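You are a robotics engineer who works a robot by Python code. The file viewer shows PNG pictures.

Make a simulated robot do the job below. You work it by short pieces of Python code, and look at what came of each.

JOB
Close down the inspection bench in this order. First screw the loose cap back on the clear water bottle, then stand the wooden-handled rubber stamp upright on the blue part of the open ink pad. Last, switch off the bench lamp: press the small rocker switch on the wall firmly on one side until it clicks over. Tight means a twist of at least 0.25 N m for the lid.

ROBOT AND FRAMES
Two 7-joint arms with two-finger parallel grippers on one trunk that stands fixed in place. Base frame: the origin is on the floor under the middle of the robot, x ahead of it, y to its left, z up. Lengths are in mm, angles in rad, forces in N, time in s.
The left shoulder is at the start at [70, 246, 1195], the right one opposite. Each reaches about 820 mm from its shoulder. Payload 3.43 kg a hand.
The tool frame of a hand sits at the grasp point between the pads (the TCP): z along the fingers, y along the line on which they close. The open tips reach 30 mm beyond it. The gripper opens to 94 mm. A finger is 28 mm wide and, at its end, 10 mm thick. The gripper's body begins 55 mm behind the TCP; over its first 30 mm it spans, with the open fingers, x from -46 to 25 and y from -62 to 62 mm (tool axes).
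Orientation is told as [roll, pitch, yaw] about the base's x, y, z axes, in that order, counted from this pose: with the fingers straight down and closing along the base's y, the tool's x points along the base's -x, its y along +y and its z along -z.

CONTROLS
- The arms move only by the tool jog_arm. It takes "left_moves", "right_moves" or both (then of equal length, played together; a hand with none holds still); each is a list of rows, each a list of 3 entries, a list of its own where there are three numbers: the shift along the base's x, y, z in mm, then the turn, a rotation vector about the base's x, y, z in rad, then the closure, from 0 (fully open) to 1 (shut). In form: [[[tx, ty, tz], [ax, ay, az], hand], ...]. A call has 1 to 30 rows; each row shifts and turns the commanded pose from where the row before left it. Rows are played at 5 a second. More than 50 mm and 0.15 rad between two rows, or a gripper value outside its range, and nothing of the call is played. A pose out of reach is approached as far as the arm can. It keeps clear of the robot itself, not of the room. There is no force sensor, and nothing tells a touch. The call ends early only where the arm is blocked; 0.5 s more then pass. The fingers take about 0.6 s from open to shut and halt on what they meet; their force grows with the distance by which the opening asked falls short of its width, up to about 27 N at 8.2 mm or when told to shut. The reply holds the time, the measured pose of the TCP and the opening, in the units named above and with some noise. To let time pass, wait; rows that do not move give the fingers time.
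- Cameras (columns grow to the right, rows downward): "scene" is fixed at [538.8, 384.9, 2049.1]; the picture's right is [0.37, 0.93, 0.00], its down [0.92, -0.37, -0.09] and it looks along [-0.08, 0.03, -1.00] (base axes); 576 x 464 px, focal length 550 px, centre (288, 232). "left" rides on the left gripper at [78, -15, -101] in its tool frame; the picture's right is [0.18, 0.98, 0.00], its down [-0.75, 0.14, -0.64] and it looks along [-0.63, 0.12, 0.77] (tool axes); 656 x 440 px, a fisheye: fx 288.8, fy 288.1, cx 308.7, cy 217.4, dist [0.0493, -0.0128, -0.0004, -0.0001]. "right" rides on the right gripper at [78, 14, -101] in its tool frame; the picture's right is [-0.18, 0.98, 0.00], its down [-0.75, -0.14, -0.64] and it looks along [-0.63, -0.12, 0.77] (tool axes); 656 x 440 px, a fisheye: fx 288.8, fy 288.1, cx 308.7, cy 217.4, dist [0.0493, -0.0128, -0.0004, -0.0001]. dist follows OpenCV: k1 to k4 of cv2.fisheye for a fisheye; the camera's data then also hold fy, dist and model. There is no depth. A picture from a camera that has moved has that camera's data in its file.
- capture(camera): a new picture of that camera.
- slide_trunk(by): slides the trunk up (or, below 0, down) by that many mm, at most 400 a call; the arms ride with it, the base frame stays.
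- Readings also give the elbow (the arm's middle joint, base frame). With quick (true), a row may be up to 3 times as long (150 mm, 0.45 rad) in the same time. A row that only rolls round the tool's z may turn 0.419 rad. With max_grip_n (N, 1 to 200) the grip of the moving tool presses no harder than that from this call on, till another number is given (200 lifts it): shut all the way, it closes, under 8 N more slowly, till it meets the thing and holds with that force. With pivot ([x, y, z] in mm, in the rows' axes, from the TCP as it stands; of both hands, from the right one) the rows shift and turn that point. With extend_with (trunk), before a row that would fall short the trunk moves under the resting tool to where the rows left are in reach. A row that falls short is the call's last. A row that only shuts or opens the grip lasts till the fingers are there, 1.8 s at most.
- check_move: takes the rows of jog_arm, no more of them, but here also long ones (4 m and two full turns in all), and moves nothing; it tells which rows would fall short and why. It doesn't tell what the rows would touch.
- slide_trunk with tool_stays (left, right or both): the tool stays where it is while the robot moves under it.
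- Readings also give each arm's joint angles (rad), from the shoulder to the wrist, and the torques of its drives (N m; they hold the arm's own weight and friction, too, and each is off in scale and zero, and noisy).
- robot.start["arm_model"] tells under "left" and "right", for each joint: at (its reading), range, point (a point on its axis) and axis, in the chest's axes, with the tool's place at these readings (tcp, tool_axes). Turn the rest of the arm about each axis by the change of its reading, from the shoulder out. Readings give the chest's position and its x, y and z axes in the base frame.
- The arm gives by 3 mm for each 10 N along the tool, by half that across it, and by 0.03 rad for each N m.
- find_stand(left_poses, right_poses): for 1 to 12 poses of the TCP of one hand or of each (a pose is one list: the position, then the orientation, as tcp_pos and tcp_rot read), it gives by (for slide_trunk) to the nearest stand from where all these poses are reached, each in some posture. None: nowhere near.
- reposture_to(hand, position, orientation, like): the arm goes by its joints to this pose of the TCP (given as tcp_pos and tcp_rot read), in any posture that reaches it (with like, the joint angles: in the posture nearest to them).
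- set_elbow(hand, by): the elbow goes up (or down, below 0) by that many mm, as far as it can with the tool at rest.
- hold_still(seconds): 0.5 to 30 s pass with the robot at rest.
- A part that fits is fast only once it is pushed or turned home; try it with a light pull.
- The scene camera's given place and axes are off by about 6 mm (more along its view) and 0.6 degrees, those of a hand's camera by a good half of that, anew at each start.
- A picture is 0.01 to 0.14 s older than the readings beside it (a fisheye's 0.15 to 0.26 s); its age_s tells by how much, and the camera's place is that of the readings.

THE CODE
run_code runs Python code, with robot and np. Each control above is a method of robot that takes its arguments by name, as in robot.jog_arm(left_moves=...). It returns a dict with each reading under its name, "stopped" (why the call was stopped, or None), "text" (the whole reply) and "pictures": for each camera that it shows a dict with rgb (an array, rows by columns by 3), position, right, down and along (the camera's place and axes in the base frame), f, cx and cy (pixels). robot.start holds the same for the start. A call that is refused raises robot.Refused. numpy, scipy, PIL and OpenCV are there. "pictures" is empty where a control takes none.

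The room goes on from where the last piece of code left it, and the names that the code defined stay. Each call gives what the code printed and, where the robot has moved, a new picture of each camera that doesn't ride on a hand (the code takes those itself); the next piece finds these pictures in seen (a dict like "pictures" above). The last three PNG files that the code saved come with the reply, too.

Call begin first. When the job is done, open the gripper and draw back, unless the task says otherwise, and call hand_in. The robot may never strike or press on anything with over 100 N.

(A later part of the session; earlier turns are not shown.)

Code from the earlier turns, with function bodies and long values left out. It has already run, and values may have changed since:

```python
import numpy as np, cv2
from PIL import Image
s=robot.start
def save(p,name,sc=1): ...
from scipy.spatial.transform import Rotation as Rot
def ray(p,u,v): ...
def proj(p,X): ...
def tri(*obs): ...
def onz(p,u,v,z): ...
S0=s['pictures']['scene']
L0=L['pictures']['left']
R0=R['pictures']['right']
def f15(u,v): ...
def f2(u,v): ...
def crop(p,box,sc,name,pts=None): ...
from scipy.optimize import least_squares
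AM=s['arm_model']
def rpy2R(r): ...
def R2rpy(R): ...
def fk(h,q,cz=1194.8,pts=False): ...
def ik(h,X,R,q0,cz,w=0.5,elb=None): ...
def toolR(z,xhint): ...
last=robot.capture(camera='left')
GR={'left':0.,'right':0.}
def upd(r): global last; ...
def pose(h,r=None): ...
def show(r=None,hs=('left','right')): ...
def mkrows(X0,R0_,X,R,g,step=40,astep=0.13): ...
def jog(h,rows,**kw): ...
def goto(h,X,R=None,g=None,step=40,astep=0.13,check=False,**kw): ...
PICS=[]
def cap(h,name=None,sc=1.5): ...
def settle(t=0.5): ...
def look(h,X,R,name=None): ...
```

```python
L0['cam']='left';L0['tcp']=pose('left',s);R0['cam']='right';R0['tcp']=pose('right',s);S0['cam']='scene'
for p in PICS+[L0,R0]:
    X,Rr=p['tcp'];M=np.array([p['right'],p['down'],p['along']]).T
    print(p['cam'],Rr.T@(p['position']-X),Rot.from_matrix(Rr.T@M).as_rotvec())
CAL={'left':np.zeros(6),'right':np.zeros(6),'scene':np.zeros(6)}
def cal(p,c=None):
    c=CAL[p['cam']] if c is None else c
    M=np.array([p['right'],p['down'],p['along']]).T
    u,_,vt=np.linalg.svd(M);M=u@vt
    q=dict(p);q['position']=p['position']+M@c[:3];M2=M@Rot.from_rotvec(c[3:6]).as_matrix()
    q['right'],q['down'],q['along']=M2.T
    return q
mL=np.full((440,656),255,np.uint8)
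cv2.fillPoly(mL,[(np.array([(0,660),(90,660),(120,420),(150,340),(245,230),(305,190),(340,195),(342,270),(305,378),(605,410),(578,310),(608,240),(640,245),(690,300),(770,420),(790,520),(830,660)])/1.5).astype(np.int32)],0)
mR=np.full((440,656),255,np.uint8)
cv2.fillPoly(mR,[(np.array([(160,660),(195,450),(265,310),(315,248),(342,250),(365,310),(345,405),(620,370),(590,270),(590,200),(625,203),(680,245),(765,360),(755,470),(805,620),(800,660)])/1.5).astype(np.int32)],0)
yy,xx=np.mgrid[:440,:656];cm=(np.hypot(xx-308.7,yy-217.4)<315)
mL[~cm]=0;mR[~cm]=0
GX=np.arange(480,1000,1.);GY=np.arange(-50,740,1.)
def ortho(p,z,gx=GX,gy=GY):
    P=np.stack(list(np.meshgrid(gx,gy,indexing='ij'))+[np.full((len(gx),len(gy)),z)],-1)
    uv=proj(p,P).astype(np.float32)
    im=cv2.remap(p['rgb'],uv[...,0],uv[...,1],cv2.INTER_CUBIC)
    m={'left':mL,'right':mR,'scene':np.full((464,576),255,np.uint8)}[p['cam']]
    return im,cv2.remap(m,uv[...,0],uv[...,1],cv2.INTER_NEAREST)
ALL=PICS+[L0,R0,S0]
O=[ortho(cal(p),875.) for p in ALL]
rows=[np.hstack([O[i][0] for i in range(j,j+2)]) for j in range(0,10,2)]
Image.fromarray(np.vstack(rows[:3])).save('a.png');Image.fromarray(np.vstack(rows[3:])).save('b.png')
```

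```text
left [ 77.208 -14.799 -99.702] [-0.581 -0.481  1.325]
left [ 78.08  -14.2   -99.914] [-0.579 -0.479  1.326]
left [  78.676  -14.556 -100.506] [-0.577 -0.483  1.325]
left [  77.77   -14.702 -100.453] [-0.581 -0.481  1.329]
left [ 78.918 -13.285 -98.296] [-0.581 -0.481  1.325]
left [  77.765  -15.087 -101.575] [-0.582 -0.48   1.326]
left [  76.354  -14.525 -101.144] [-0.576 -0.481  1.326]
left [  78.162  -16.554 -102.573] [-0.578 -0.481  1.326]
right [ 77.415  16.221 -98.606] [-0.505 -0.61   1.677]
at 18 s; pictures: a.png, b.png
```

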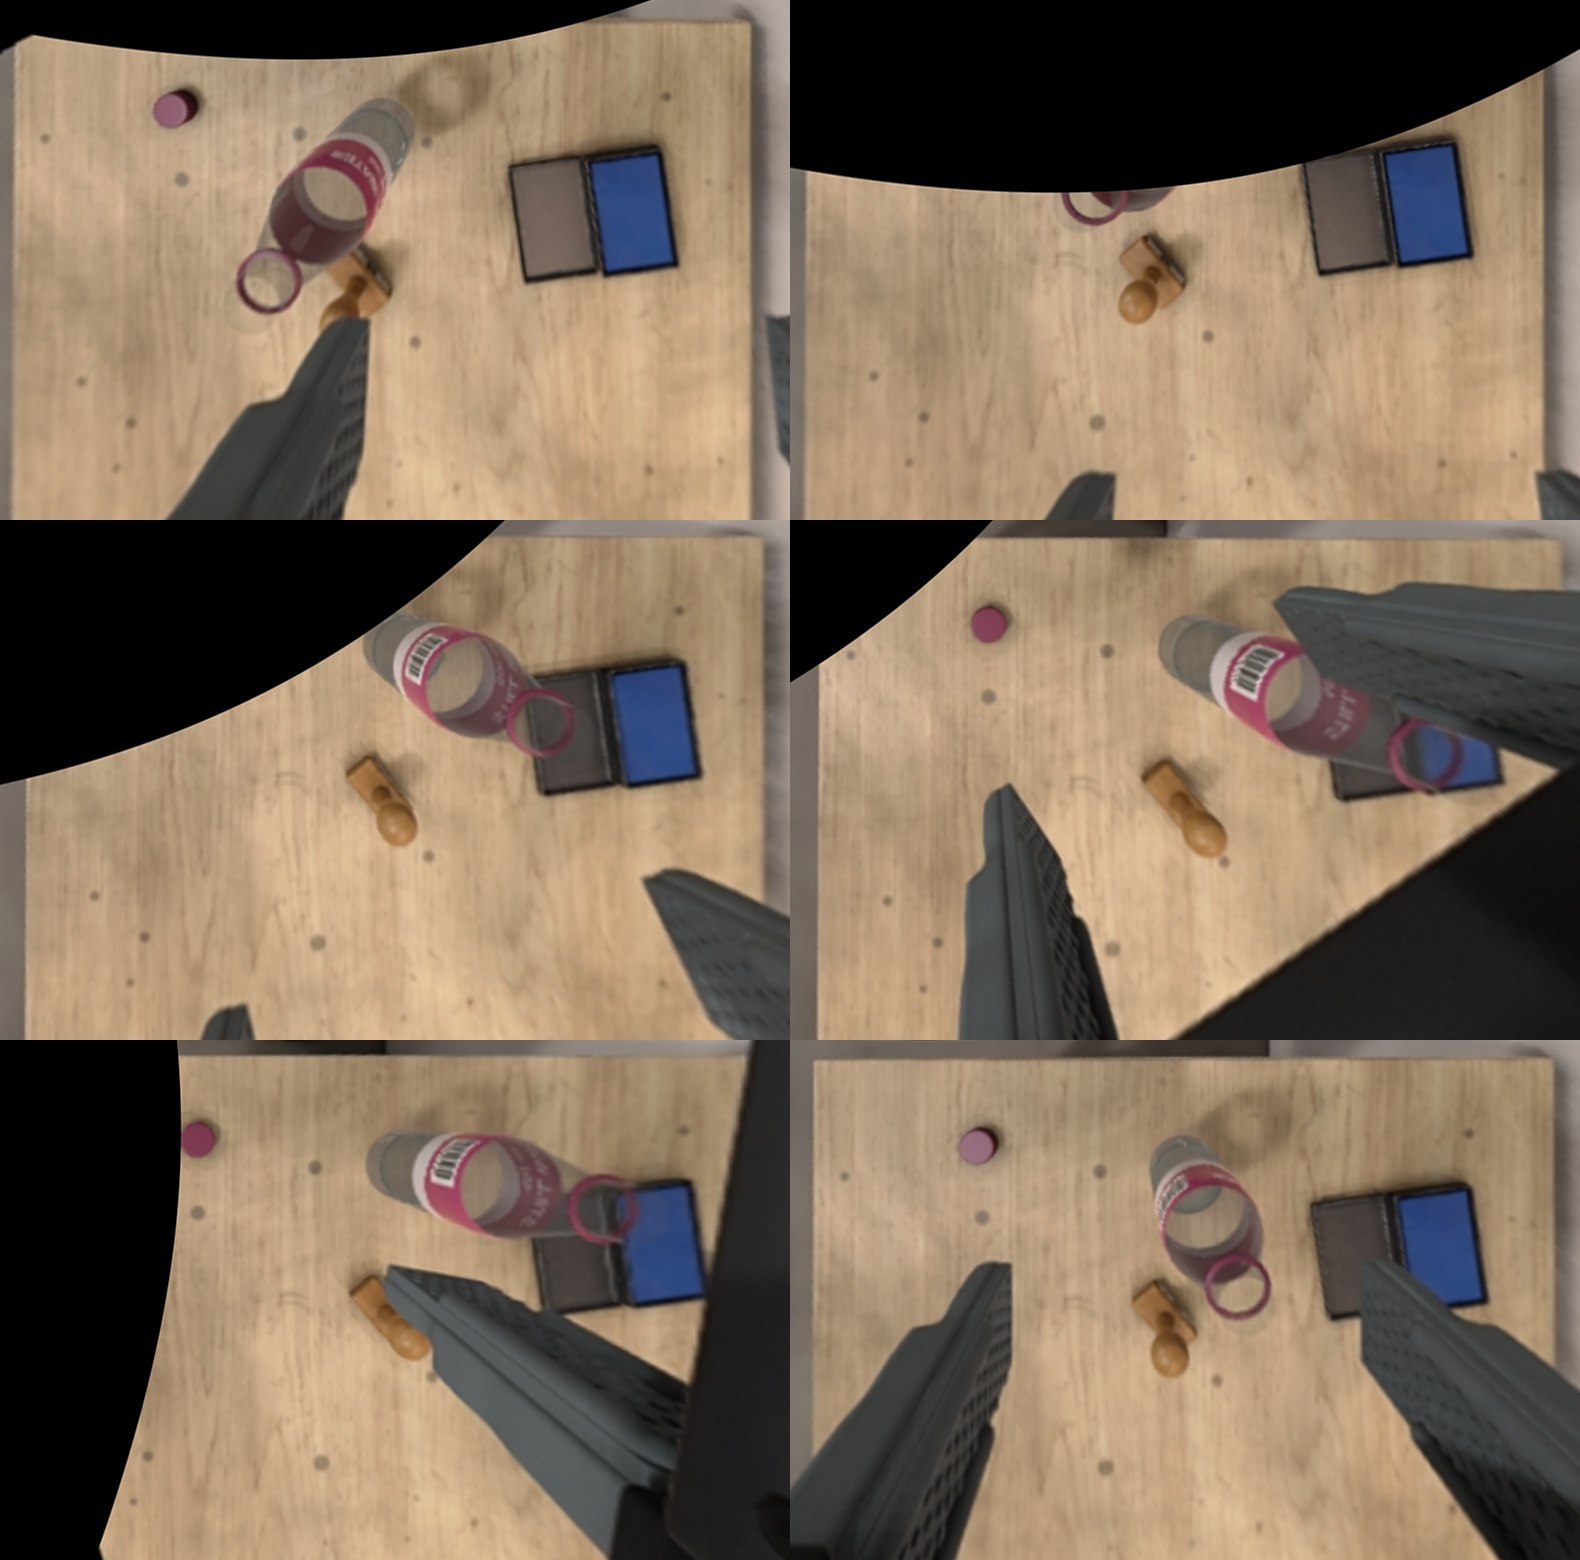

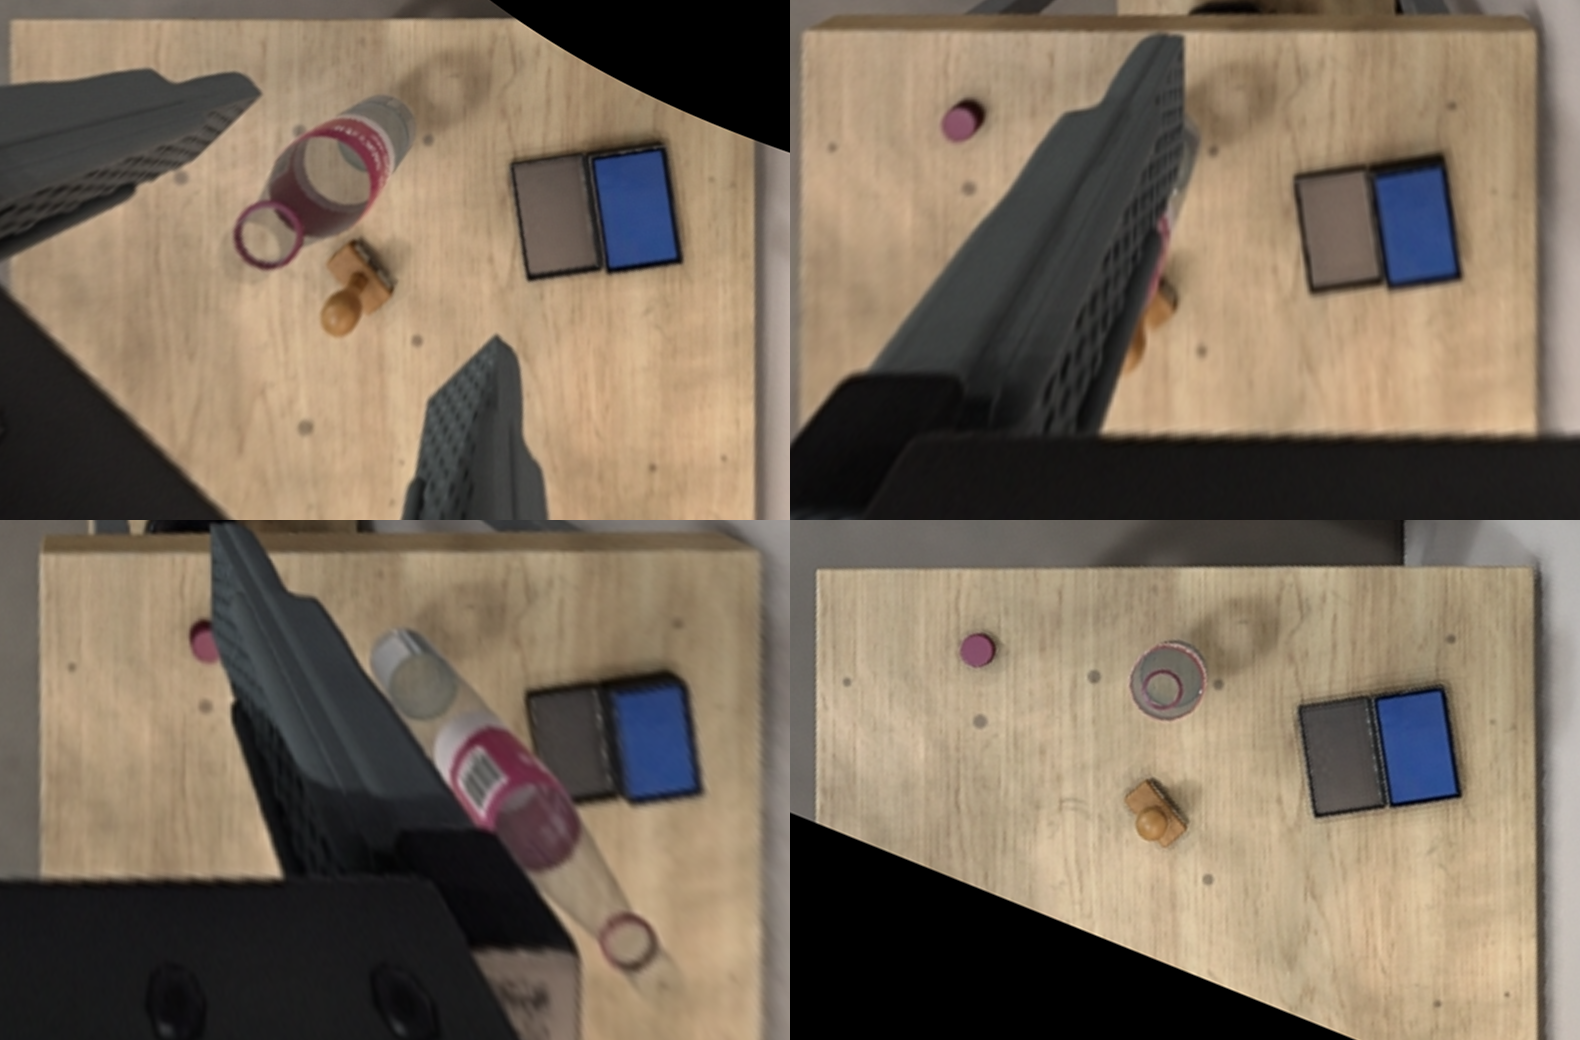

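```python
# knots in ortho coordinates of view 0 (col,row)
K0=np.array([(45,138),(182,179),(299,134),(427,142),(667,97),(415,342),(81,382),(131,423),(117,468),(649,470),(304,428)],float)
OFF=[(0,0),(3,-5),(13,-5),(17,-3),(17,-7),(10,-3),(1,-2),(-3,10),(24,8),(8,23)]
def blob(im,m,c,r=8,rs=9):
    g=cv2.cvtColor(im,cv2.COLOR_RGB2GRAY).astype(np.float32)
    c0,r0=int(round(c[0])),int(round(c[1]))
    if r0<22 or c0<22 or r0>g.shape[0]-23 or c0>g.shape[1]-23: return None
    if m[r0-12:r0+13,c0-12:c0+13].min()==0: return None
    sub=im[r0-11:r0+12,c0-11:c0+12].astype(float)
    if ((sub[...,0]-sub[...,2])<12).any() or (sub[...,1]/sub[...,0]).min()<0.72: return None
    d=cv2.GaussianBlur(g,(0,0),9)-cv2.GaussianBlur(g,(0,0),3)
    w=d[r0-rs:r0+rs+1,c0-rs:c0+rs+1];i,j=np.unravel_index(w.argmax(),w.shape)
    if w.max()<6 or i in(0,2*rs) or j in (0,2*rs): return None
    i+=r0-rs;j+=c0-rs
    di=(d[i-1,j]-d[i+1,j])/2/(d[i-1,j]-2*d[i,j]+d[i+1,j]);dj=(d[i,j-1]-d[i,j+1])/2/(d[i,j-1]-2*d[i,j]+d[i,j+1])
    return j+dj,i+di
OBS=[]
for vi,(p,(im,m)) in enumerate(zip(ALL,O)):
    n=[]
    for k,c in enumerate(K0):
        b=blob(im,m,c+OFF[vi])
        if b is None: continue
        OBS.append((vi,k,proj(cal(p),[GX[0]+b[1],GY[0]+b[0],875.])));n.append(k)
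    print(vi,n)
def BA(ALL,OBS,KP0,z0=875.):
    nv=len(ALL);nk=len(KP0);cams=['left','right','scene']
    def unpack(x): return {c:x[6*i:6*i+6] for i,c in enumerate(cams)},x[18],x[19:19+2*nk].reshape(-1,2),x[19+2*nk:].reshape(-1,6)
    vi=np.array([o[0] for o in OBS]);ki=np.array([o[1] for o in OBS]);uv=np.array([o[2] for o in OBS])
    def f(x):
        C,z,K,D=unpack(x);K3=np.c_[K,np.full(nk,z)];e=np.zeros_like(uv)
        for v in range(nv):
            e[vi==v]=proj(cal(ALL[v],C[ALL[v]['cam']]+D[v]),K3[ki[vi==v]])-uv[vi==v]
        pr=[C['left']/[3,3,3,.007,.007,.007],C['right']/[3,3,3,.007,.007,.007],C['scene']/[6,6,12,.012,.012,.012],(D/[.7,.7,.7,.001,.001,.001]).ravel()]
        return np.concatenate([e.ravel()/0.25]+pr)
    x0=np.concatenate([CAL[c] for c in cams]+[[z0],KP0.ravel(),np.zeros(6*nv)])
    r=least_squares(f,x0,loss='soft_l1',f_scale=2,x_scale='jac')
    sd=np.sqrt(np.diag(np.linalg.pinv(r.jac.T@r.jac)))
    C,z,K,D=unpack(r.x);e=r.fun[:2*len(OBS)].reshape(-1,2)*.25
    print('z',z,sd[18],'rms',np.sqrt((e**2).mean()),'max',np.abs(e).max())
    for i,c in enumerate(cams): print(c,C[c][:3],C[c][3:]*1000,'sd',sd[6*i:6*i+3],sd[6*i+3:6*i+6]*1000)
    return C,z,K,D,e
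C,ZT,KP,D,e=BA(ALL,OBS,np.c_[GX[0]+K0[:,1],GY[0]+K0[:,0]])
print(KP);print(D*[1,1,1,1000,1000,1000])
```

```text
0 [0, 1, 2, 3, 4, 5, 6, 7, 8, 9]
1 [5, 6, 7, 8, 9, 10]
2 [4, 5, 6, 7, 8, 10]
3 [1, 2, 6]
4 [1, 2, 4, 7, 10]
5 [0, 1, 2, 4, 5, 10]
6 [3, 5, 9, 10]
7 [0, 4, 5]
8 [0]
9 [0, 1, 2, 3, 5]
z 899.8305418548671 2.6615783918711937 rms 0.07838325973622767 max 0.2956617387620213
left [-1.321  0.818  2.686] [1.816 1.544 0.64 ] sd [0.968 1.611 1.541] [1.439 1.851 1.856]
right [-0.546  0.594  0.082] [-2.092 -1.94   0.13 ] sd [2.572 2.592 2.995] [4.497 4.306 6.975]
scene [-1.122 -3.037  7.516] [19.726 -5.761  3.581] sd [5.128 5.876 3.809] [5.426 4.491 3.001]
[[610.017  19.715]
 [648.501 149.174]
 [606.086 260.118]
 [613.349 380.249]
 [570.156 606.542]
 [802.036 369.76 ]
 [839.351  54.734]
 [877.799 102.085]
 [920.551  88.004]
 [922.08  590.428]
 [883.547 265.318]]
[[ 0.116 -0.033 -0.688  0.385  0.102 -0.346]
 [-0.307  0.11  -0.122 -0.109 -0.376  0.106]
 [ 0.287  0.668  0.292 -0.645  0.294  0.424]
 [ 0.355 -0.395  0.128  0.273  0.465 -0.021]
 [-0.305  0.388 -1.084 -0.177 -0.217 -0.335]
 [-0.626 -0.349  0.831  0.069 -0.988 -0.014]
 [-0.206 -0.134  0.097  0.006 -0.586  0.29 ]
 [ 0.615 -0.157  0.541  0.213  1.537 -0.087]
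 [-0.03   0.032  0.004 -0.042 -0.039  0.003]
 [-0.015 -0.04   0.024  0.106 -0.039  0.025]]
at 18 s; pictures: none, as the robot has not moved
```

```python
def recal(ALL):
    global ZT,KP,D,OBS
    OBS=[]
    for vi,p in enumerate(ALL):
        im,m=ortho(cal(p),ZT);n=[]
        for k,c in enumerate(KP):
            b=blob(im,m,(c[1]-GY[0],c[0]-GX[0]),rs=6)
            if b is None: continue
            OBS.append((vi,k,proj(cal(p),[GX[0]+b[1],GY[0]+b[0],ZT])));n.append(k)
    print(len(OBS))
    C,ZT,KP,D,e=BA(ALL,OBS,KP,ZT);CAL.update(C)
    for p,d in zip(ALL,D): p['D']=d
def calD(p): return cal(p,CAL[p['cam']]+p.get('D',np.zeros(6)))
CAL.update(C);recal(ALL)
def circ3(c,r,n=48,ax=None):
    t=np.linspace(0,2*np.pi,n,endpoint=False);P=np.c_[r*np.cos(t),r*np.sin(t),0*t]
    if ax is not None: P=P@ax.T
    return np.array(c,float)+P
V=[calD(p) for p in ALL]
ring=tri((V[0],*f15(258,169)),(V[2],*f15(635,142)),(V[4],*f15(395,343)),(V[6],*f15(413,281)),(V[8],*f15(778,372)),(V[9],*f2(561,679)));print('ring',ring)
capc=tri((V[0],*f15(172,46)),(V[3],*f15(413,76)),(V[4],*f15(439,17)),(V[7],*f15(199,238)),(V[9],*f2(383,712)));print('cap',capc)
ball=tri((V[1],*f15(345,93)),(V[2],*f15(489,147)),(V[3],*f15(431,325)),(V[6],*f15(496,295)),(V[9],*f2(599,805)));print('ball',ball)
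print('blue',tri((V[0],*f15(547,163)),(V[1],*f15(619,64)),(V[6],*f15(673,99)),(V[9],*f2(804,640))))
print('switch',tri((V[9],*f2(848,216)),(V[7],*f15(728,258))))
crop(ALL[6],(220,70,380,230),6,'a.png');crop(ALL[0],(140,10,270,150),6,'b.png');crop(ALL[4],(220,100,320,270),6,'c.png')
```

```text
51
z 899.6901603125198 2.6597707073848276 rms 0.07894203814712421 max 0.31380100454504145
left [-1.331  0.727  2.688] [1.759 1.581 0.725] sd [0.948 1.607 1.537] [1.42  1.832 1.829]
right [-0.562  0.563  0.082] [-1.98  -1.995  0.116] sd [2.573 2.59  2.995] [4.492 4.304 6.975]
scene [-0.784 -2.478  7.305] [20.297 -6.056  3.562] sd [4.436 5.327 3.143] [4.863 3.906 2.618]
ring (array([ 602.431,  337.607, 1111.261]), array([0.182, 1.51 , 1.057, 1.496, 2.468, 0.28 ]))
cap (array([579.372, 148.625, 912.986]), array([0.727, 0.488, 0.205, 0.585, 0.596]))
ball (array([737.241, 319.423, 959.501]), array([0.513, 0.372, 0.129, 0.264, 0.448]))
blue (array([673.553, 573.246, 904.254]), array([0.777, 0.369, 1.124, 1.445]))
switch (array([ 347.931,  686.402, 1200.195]), array([0.139, 0.139]))
at 18 s; pictures: a.png, b.png, c.png
```

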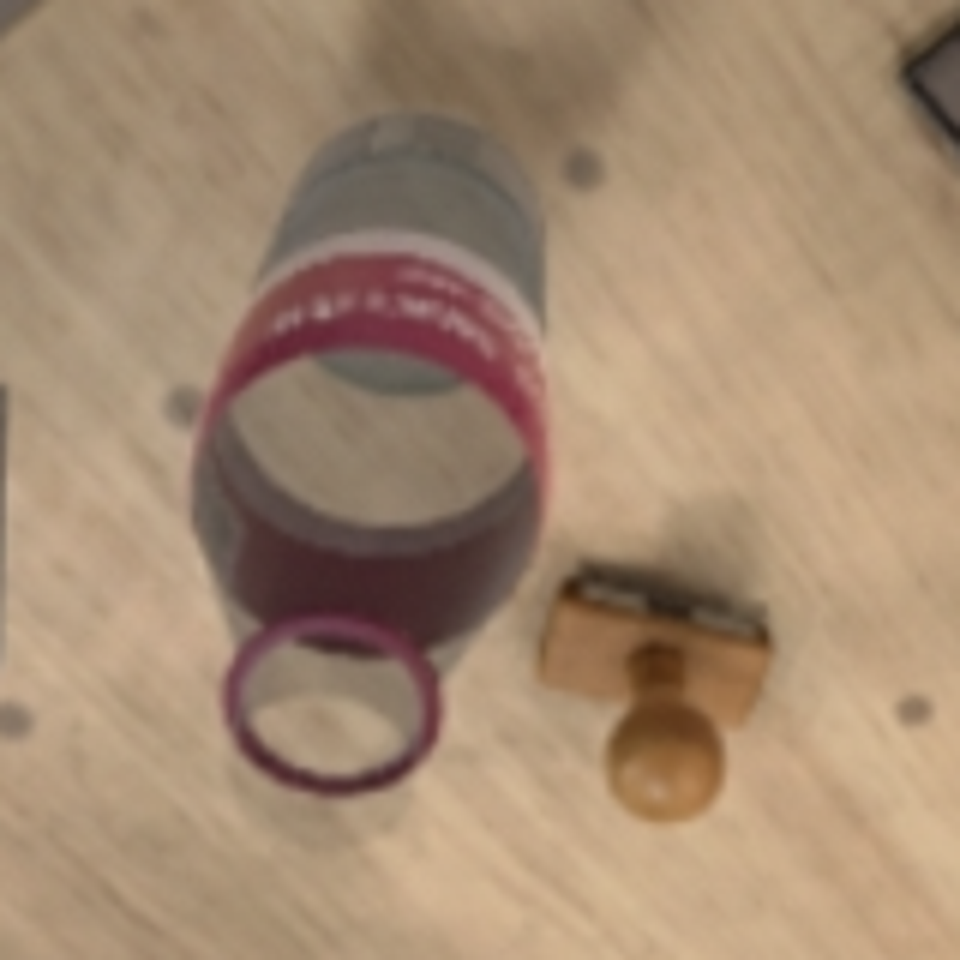

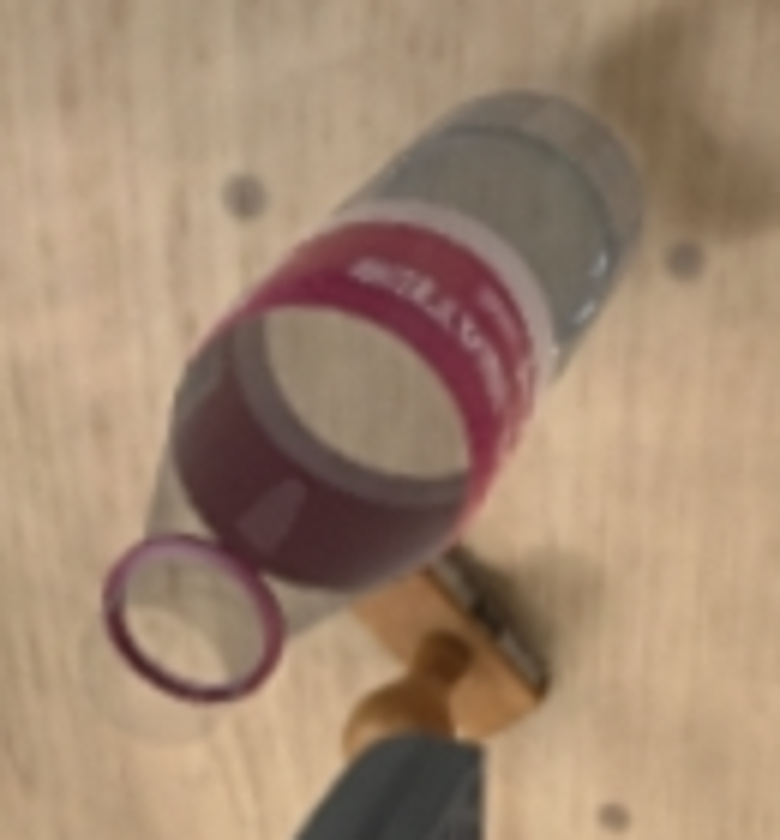

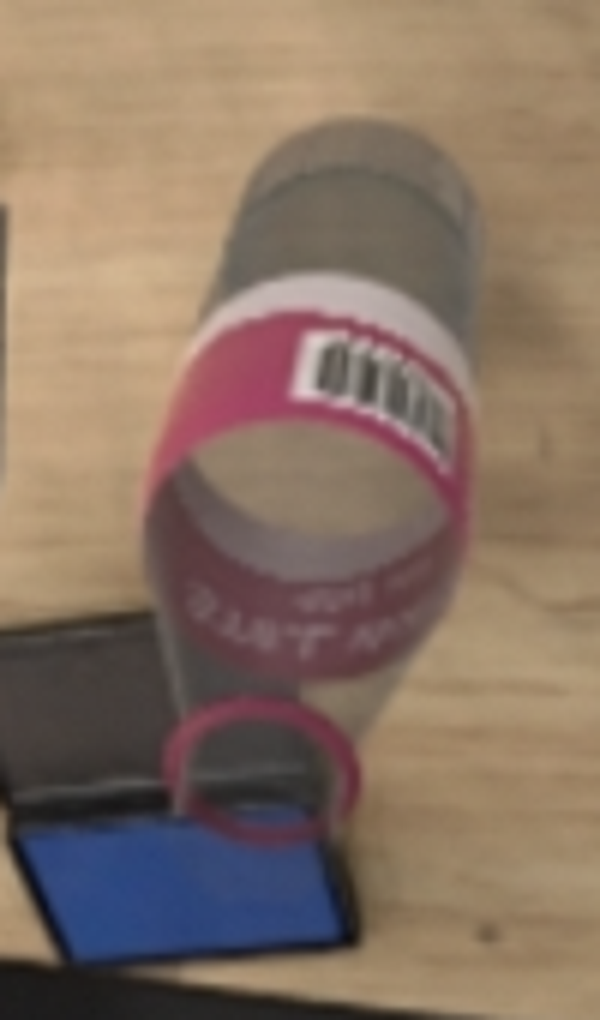

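```python
BOT0=ring[0].copy();CAP0=capc[0].copy()
rng=np.random.default_rng(0)
def sideR(yaw,pitch=0.): return toolR([np.cos(yaw)*np.cos(pitch),np.sin(yaw)*np.cos(pitch),-np.sin(pitch)],[0,0,1])
qr=np.array(last['right_joint angles'])
for cz in [1110,1195]:
  for yaw in [0.8,1.0]:
    Rr=sideR(yaw);X=np.array([570,282,995.]);print('cz',cz,'yaw',yaw);got=[]
    for t in range(14):
        rg=np.array(AM['right']['range']);q0=rng.uniform(rg[:,0],rg[:,1])*0.8
        q,er=ik('right',X,Rr,q0,cz,w=0.05)
        if er<1 and not any(np.abs(q-g).max()<0.5 for g in got):
            got.append(q);print('  ',q,fk('right',q,cz,True)[2][3])
```

```text
cz 1110 yaw 0.8
   [ 1.434 -0.166  1.377  1.196 -0.553  0.713  1.754] [ 347.222 -169.788 1066.04 ]
   [ 0.66  -0.381  2.3    1.196 -0.314  0.416  0.355] [ 245.266 -118.065  916.457]
cz 1110 yaw 1.0
   [ 1.457 -0.118  1.356  1.167  2.592 -0.434 -0.794] [ 351.494 -183.635 1071.595]
   [ 0.663 -0.381  2.411  1.166  0.54   0.404 -0.517] [ 248.155 -120.221  917.682]
   [ 1.915 -0.381  0.731  1.167  2.781 -0.754  0.056] [ 323.388 -120.244 1177.546]
   [ 1.91  -0.376  0.739  1.166 -0.754  0.75   2.799] [ 324.259 -121.473 1176.549]
   [ 1.097 -0.123  1.816  1.166 -0.297  0.256  1.18 ] [ 325.678 -182.212  986.912]
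   [ 0.92  -0.189  2.047  1.167 -2.842 -0.257 -2.592] [ 300.401 -165.991  951.601]
   [ 1.365 -0.103  1.474  1.166 -0.713  0.377  1.955] [ 348.266 -187.154 1049.111]
cz 1195 yaw 0.8
   [ 0.584 -0.381  2.286  1.023 -0.69   0.186  0.805] [ 229.61  -117.814  988.509]
   [ 0.917 -0.219  1.789  1.023 -0.968  0.454  1.593] [ 293.15  -155.13  1032.162]
   [ 1.457 -0.309  1.02   1.023 -0.724  0.813  2.19 ] [ 334.531 -134.215 1149.211]
   [ 1.457 -0.309  1.02   1.024  2.842 -0.813 -0.529] [ 334.551 -134.299 1149.122]
   [ 0.869 -0.231  1.857  1.024  2.382 -0.417 -1.405] [ 285.476 -152.284 1023.669]
cz 1195 yaw 1.0
   [ 1.508 -0.292  0.931  0.99   2.457 -0.674 -0.16 ] [ 338.707 -140.252 1160.522]
   [ 0.788 -0.238  2.063  0.99  -2.842 -0.032 -2.847] [ 274.89  -152.606 1010.978]
   [ 1.557 -0.33   0.845  0.99  -0.99   0.719  2.685] [ 336.38  -131.689 1171.635]
   [ 1.192 -0.166  1.437  0.99   2.103 -0.386 -0.592] [ 329.277 -169.661 1087.613]
   [ 0.788 -0.239  2.063  0.989  0.286  0.032  0.276] [ 274.807 -152.536 1010.921]
at 18 s; pictures: none, as the robot has not moved
```

```python
Xr=np.array([400,70,1150.]);Rr=sideR(0.9,0.05)
q,er=ik('right',Xr,Rr,np.array([1.434,0.2,1.377,1.7,-0.553,0.713,1.754]),1194.7);print(q,er,fk('right',q,1194.7,True)[2])
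for t in np.linspace(0,1,7):
    x,r_,P,A=fk('right',qr+(q-qr)*t,1194.7,True);print(x,P[3],P[5])
print(R2rpy(Rr))
r=upd(robot.reposture_to(hand='right',position=Xr.tolist(),orientation=R2rpy(Rr).tolist(),like=q.tolist()));settle();show();cap('right','a.png')
```

```text
[ 1.713  0.685  1.325  2.442 -0.408  0.995  1.507] 0.0013963687569594403 [[  69.9   -177.2   1194.8  ]
 [  69.838 -246.4   1194.723]
 [ 136.484 -301.367 1204.31 ]
 [ 310.938 -407.27  1222.08 ]
 [ 321.547 -298.754 1201.129]
 [ 282.022  -78.628 1159.51 ]
 [ 316.175  -35.602 1156.8  ]]
[ 293.177   13.341 1308.794] [ 252.222 -308.897 1412.897] [ 293.675   13.075 1498.793]
[ 385.723    3.503 1259.144] [ 275.061 -326.074 1385.261] [ 323.746    1.844 1438.744]
[ 455.176   -1.884 1224.265] [ 293.06  -343.031 1354.73 ] [ 340.989  -11.343 1375.831]
[ 493.922    4.626 1199.653] [ 305.808 -359.699 1322.189] [ 344.754  -26.292 1313.202]
[ 497.316   23.543 1180.364] [ 313.058 -376.008 1288.582] [ 335.265  -42.722 1254.176]
[ 464.574   48.617 1163.685] [ 314.733 -391.888 1254.887] [ 313.67   -60.291 1201.987]
[ 400.001   70.001 1150.   ] [ 310.938 -407.27  1222.08 ] [ 282.022  -78.628 1159.51 ]
[ 0.     1.521 -2.242]
t 22.5 stopped None chest [0.3, 0.4, 1195.3]
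  left [569.8, 398.8, 1220.8] [0.001, -0.003, -0.8] open 94.0 q [2.585, 0.375, 0.07, 1.086, 0.208, -1.801, -0.354] tau [14.63, -5.72, 2.62, -6.7, -0.02, 0.02, 0.03] elb [240.4, 349.1, 1408.1]
  right [399.2, 69.3, 1148.9] [0.022, 1.525, -2.225] open 94.0 q [1.689, 0.688, 1.339, 2.443, -0.414, 1.002, 1.487] tau [11.98, -0.7, 8.85, 1.38, -0.57, -0.15, -0.21] elb [311.6, -408.2, 1215.2]
at 23 s; pictures: scene, a.png
```

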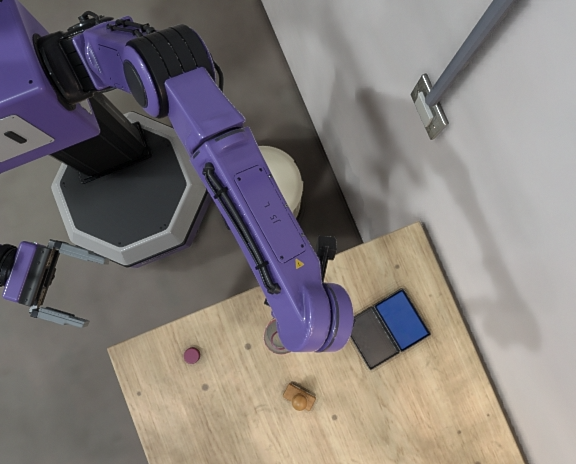

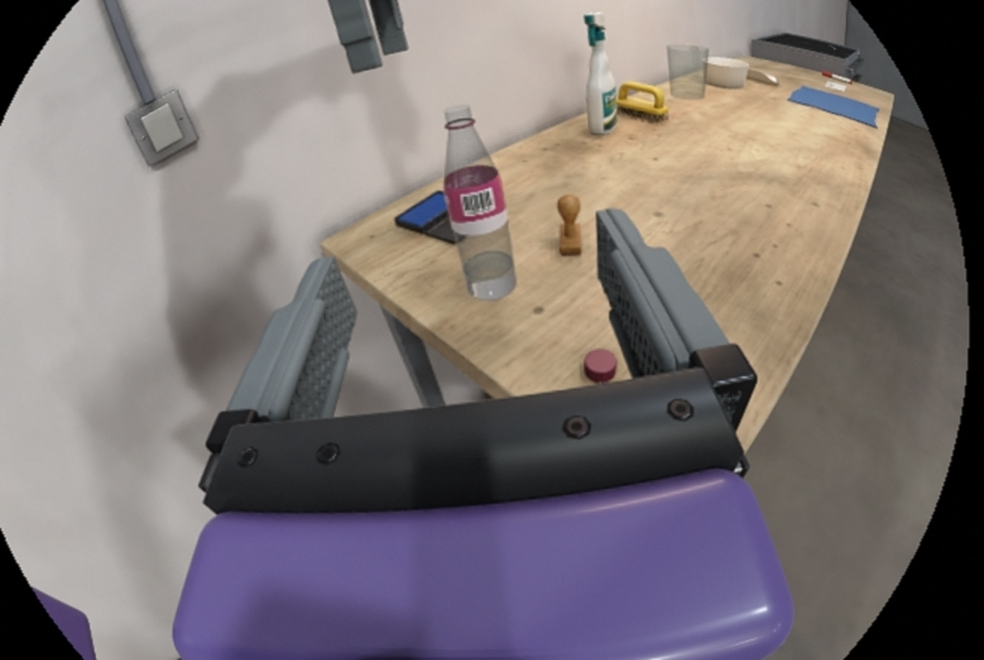

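```python
upd(robot.slide_trunk(by=-65,tool_stays='both'));show()
look('right',[480,170,1100],sideR(0.9,0.0),'a.png')
look('right',[540,130,1080],sideR(0.5,0.25),'b.png')
look('right',[520,235,1090],sideR(0.9,-0.05),'c.png')
```

```text
t 24.1 stopped None chest [0.3, 0.8, 1132.4]
  left [570.6, 399.7, 1222.7] [0.001, -0.003, -0.8] open 94.0 q [2.553, 0.344, 0.103, 0.853, 0.365, -2.084, -0.243] tau [14.29, -5.52, 2.16, -6.79, -0.04, -0.09, 0.06] elb [243.9, 341.9, 1344.1]
  right [400.2, 71.3, 1150.9] [0.032, 1.523, -2.213] open 94.0 q [1.887, 0.702, 1.419, 2.447, -0.129, 0.953, 1.475] tau [11.86, 0.49, 8.73, -0.48, -0.53, -0.18, -0.21] elb [298.5, -411.4, 1202.6]
t 25.9 stopped None chest [0.2, 0.9, 1132.5]
  right [479.6, 168.6, 1101.5] [-0.676, 1.566, -2.914] open 94.0 q [1.656, 0.33, 1.412, 1.969, -0.365, 0.862, 1.571] tau [14.98, -0.34, 10.59, 0.81, -0.47, -0.06, -0.21] elb [353.2, -311.2, 1151.9]
t 27.9 stopped None chest [0.2, 0.9, 1132.5]
  right [541.1, 131.2, 1077.2] [0.0, 1.322, -2.639] open 94.0 q [1.817, 0.234, 1.337, 1.857, 0.003, 1.218, 1.361] tau [15.35, 0.66, 9.9, -0.43, -0.63, -0.26, -0.17] elb [349.8, -285.4, 1195.5]
t 30.0 stopped None chest [0.1, 0.8, 1132.5]
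  right [517.7, 235.0, 1090.7] [3.123, 1.526, 0.878] open 94.0 q [1.566, 0.094, 1.436, 1.635, -0.464, 0.777, 1.646] tau [15.62, -0.57, 10.51, 1.43, -0.41, 0.07, -0.21] elb [358.6, -243.2, 1124.3]
at 30 s; pictures: scene, a.png, b.png, c.png
```

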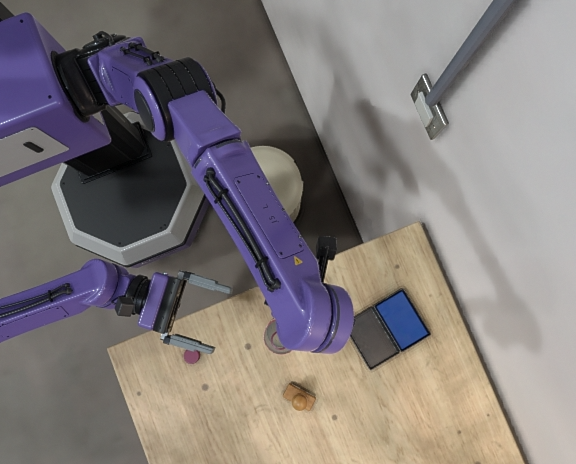

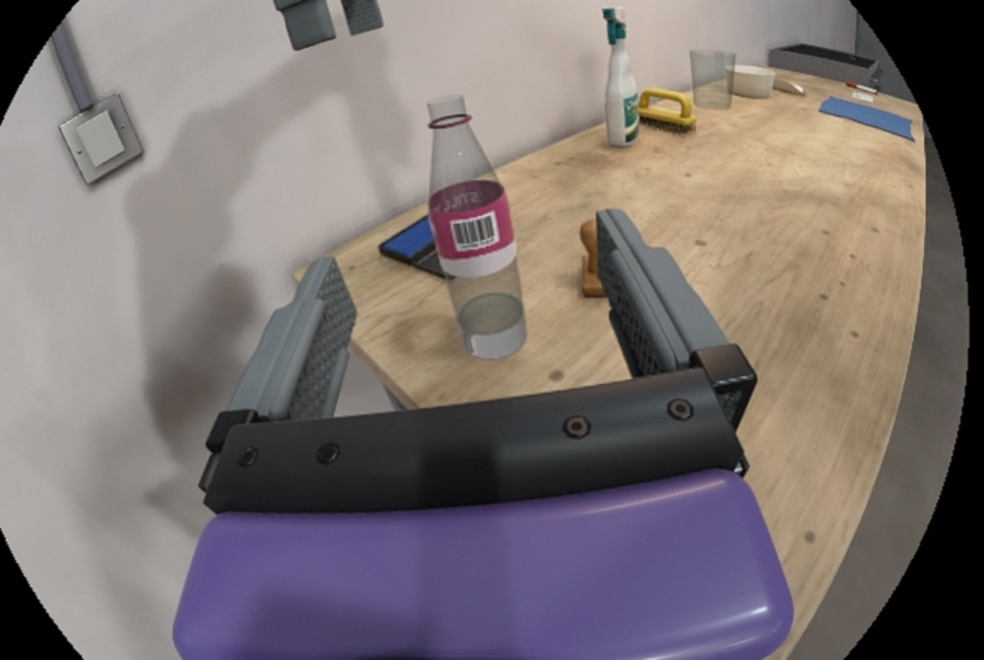

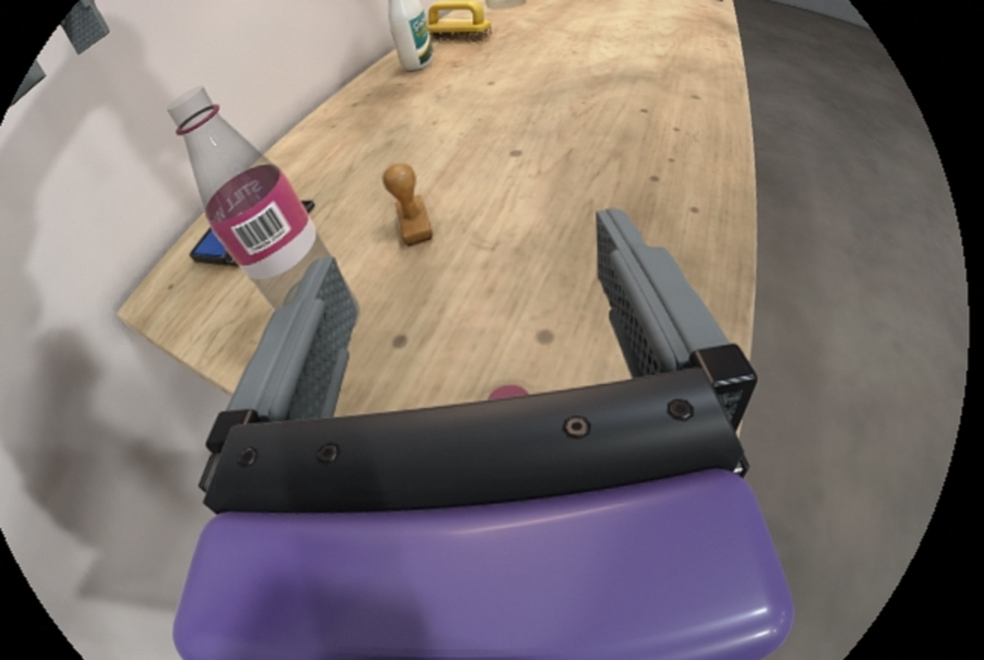

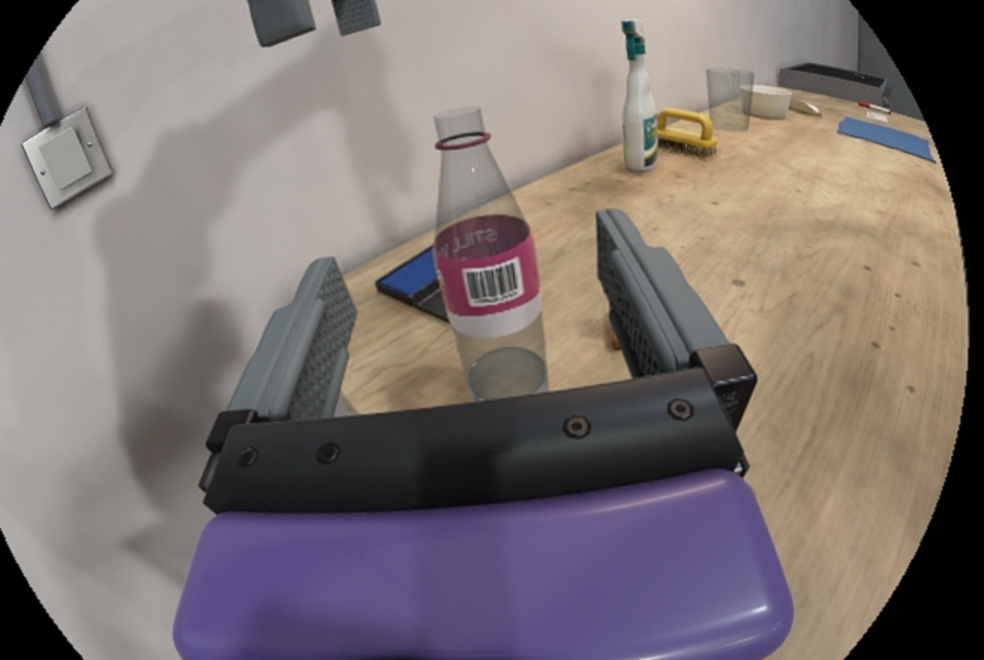

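```python
ALL=ALL+PICS[7:]
recal(ALL)
V=[calD(p) for p in ALL]
p=V[-1]
def overlay(p,box,sc,name,circles,extra=None):
    pts=[proj(p,circ3(c,r,40)) for c,r in circles]
    if extra is not None: pts.append(proj(p,np.array(extra)))
    crop(p,box,sc,name,np.vstack(pts))
bx,by=BOT0[:2]
cs=[((bx,by,1111),15.5),((bx,by,1128),13),((bx,by,1052),32),((bx,by,995),32),((bx,by,900),32)]
overlay(V[-1],(270,60,390,270),5,'a.png',cs);overlay(V[-3],(260,50,380,250),5,'b.png',cs)
crop(V[-1],(280,62,340,112),16,'c.png')
```

```text
68
z 897.8411496448326 1.0207604026147727 rms 0.07601326345081615 max 0.31739055761897816
left [-1.906 -0.517  4.586] [1.936 2.812 0.273] sd [0.869 0.922 1.125] [1.379 1.636 1.593]
right [-0.044  0.512 -4.529] [-1.165 -3.001  3.559] sd [1.164 1.096 1.275] [1.981 2.257 1.76 ]
scene [-1.527 -1.832 10.336] [20.244 -5.516  2.467] sd [4.412 5.264 2.845] [4.814 3.85  2.342]
at 30 s; pictures: a.png, b.png, c.png
```

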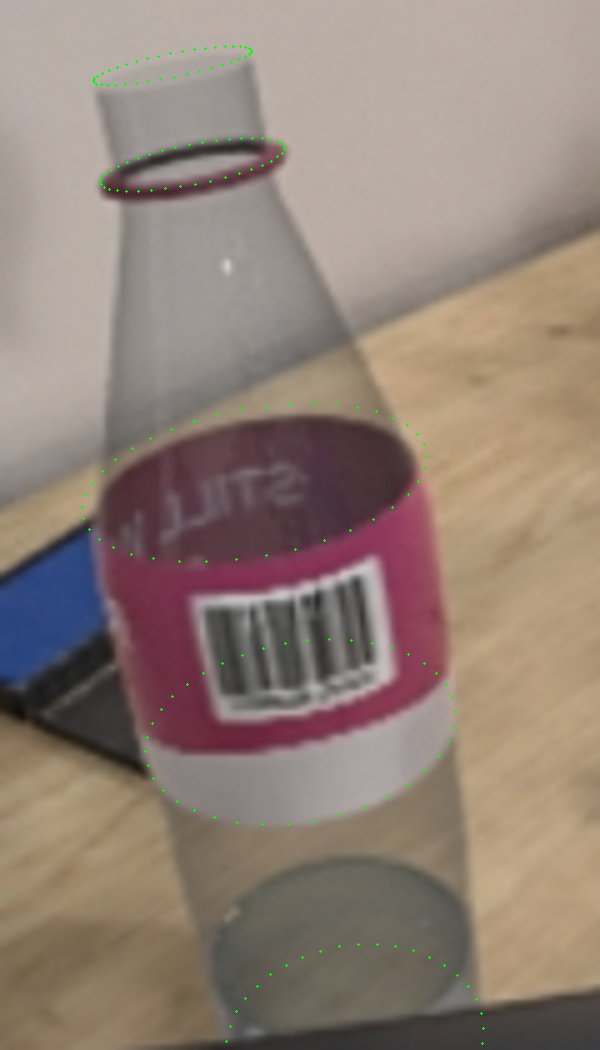

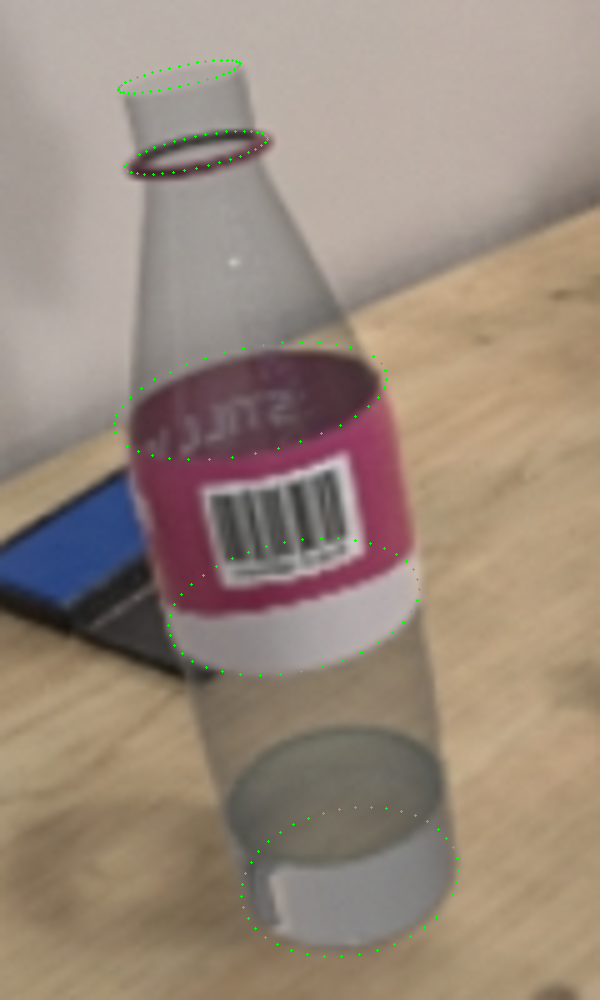

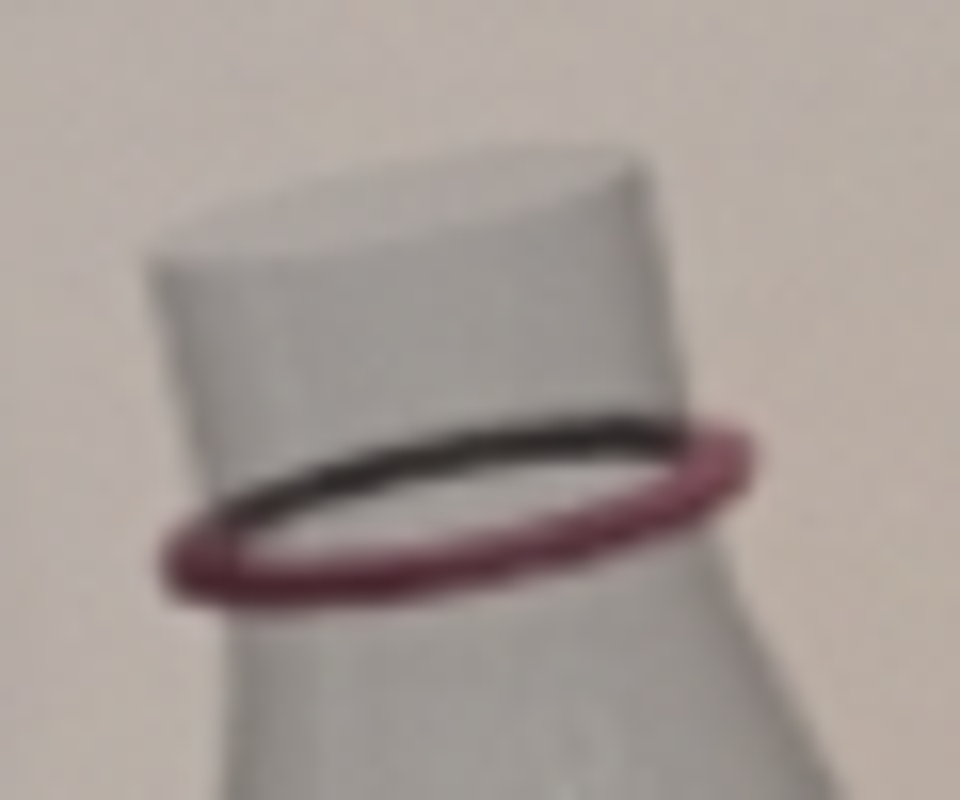

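```python
goto('right',[465,150,1110],sideR(0.9,-0.1))
def fine(h,X,R=None,tol=0.7,n=3,**kw):
    for i in range(n):
        goto(h,X,R,**kw);settle()
        if np.linalg.norm(pose(h)[0]-X)<tol: break
    return pose(h)
goto('left',[bx,by,1225],[0,0,0.9]); fine('left',np.array([bx,by,1180]),[0,0,0.9],step=20);show()
pl=cap('left');pr=cap('right')
def tips(h,r=None,o=None,pz=None):
    X,Rr=pz or pose(h,r);o=(o or (r or last)[h+'_opening'])/2
    P=[[x,sg*o,30] for x in(-14,-7,0,7,14) for sg in(-1,1)]+[[x,sg*(o+10),30] for x in(-14,14) for sg in(-1,1)]+[[0,0,30]]
    return X+np.array(P)@Rr.T
cs=[((bx,by,1110),15.7),((bx,by,1127.5),13)]
overlay(cal(pl),(180,100,460,280),4,'a.png',cs,tips('left'));overlay(cal(pr),(230,20,390,160),6,'b.png',cs,tips('left'))
```

```text
t 38.4 stopped None chest [0.2, 0.5, 1130.2]
  left [602.2, 337.6, 1181.0] [-0.003, 0.007, 0.899] open 94.0 q [2.456, 0.084, -0.183, 0.86, 0.693, -1.948, 1.339] tau [16.2, -2.23, -0.48, -6.87, 0.0, 0.03, 0.04] elb [276.1, 275.9, 1334.4]
  right [466.1, 153.0, 1112.1] [3.134, 1.469, 0.89] open 94.0 q [1.595, 0.389, 1.44, 2.054, -0.546, 0.93, 1.593] tau [13.99, -0.7, 10.64, 1.59, -0.54, -0.05, -0.17] elb [349.7, -329.7, 1132.1]
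at 38 s; pictures: scene, a.png, b.png
```

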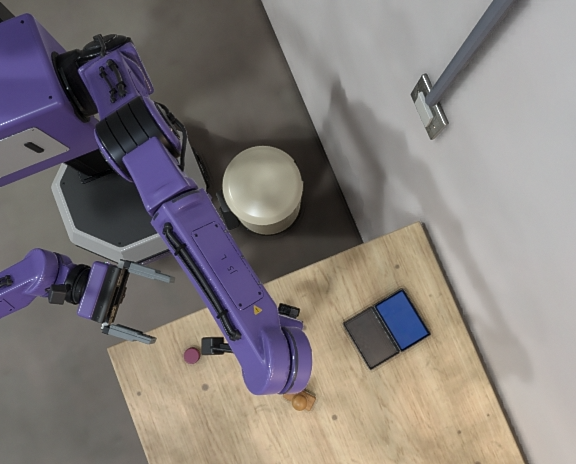

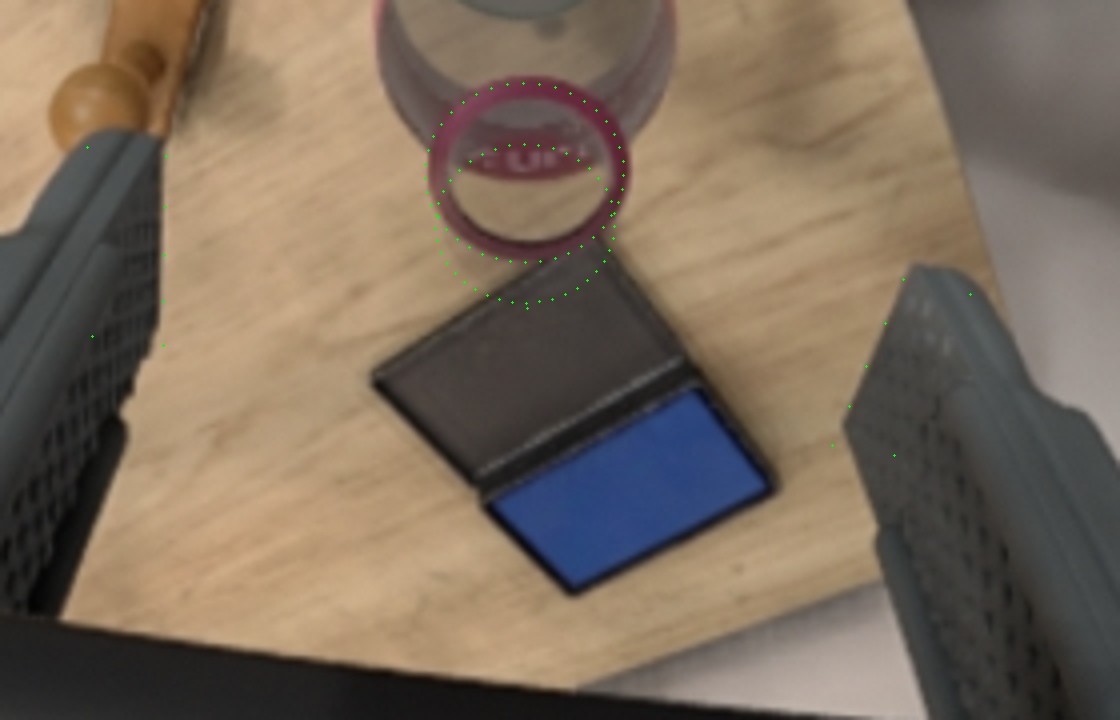

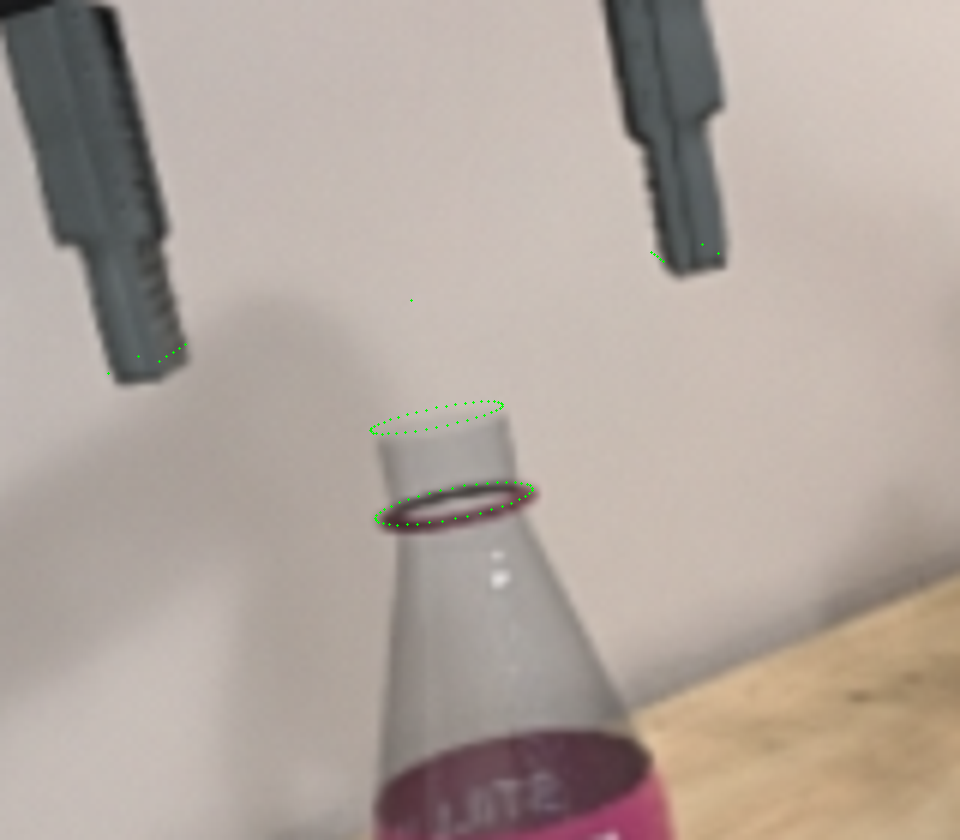

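```python
def grip(h,g,n=2,**kw):
    r=jog(h,[[[0,0,0],[0,0,0],float(g)]]*n,**kw);return r
def rel(h,d,rv=(0,0,0),n=1,g=None,**kw):
    return jog(h,[[(np.array(d,float)/n).tolist(),(np.array(rv,float)/n).tolist(),GR[h] if g is None else float(g)] for _ in range(n)],**kw)
grip('left',0.5)
rel('left',[0.3,0,-36],[0.003,-0.005,0],n=4);settle();show(hs=['left'])
pl=cap('left');pr=cap('right')
overlay(cal(pl),(230,130,400,280),6,'a.png',cs,tips('left'));overlay(cal(pr),(260,50,360,140),10,'b.png',cs,tips('left'))
```

```text
t 41.1 stopped None chest [0.2, 0.5, 1130.2]
  left [602.7, 336.5, 1145.0] [0.0, -0.001, 0.897] open 46.4 q [2.463, 0.065, -0.201, 0.984, 0.632, -1.785, 1.25] tau [16.36, -2.57, -0.38, -7.37, 0.01, -0.04, 0.07] elb [273.8, 269.9, 1335.7]
at 41 s; pictures: scene, a.png, b.png
```

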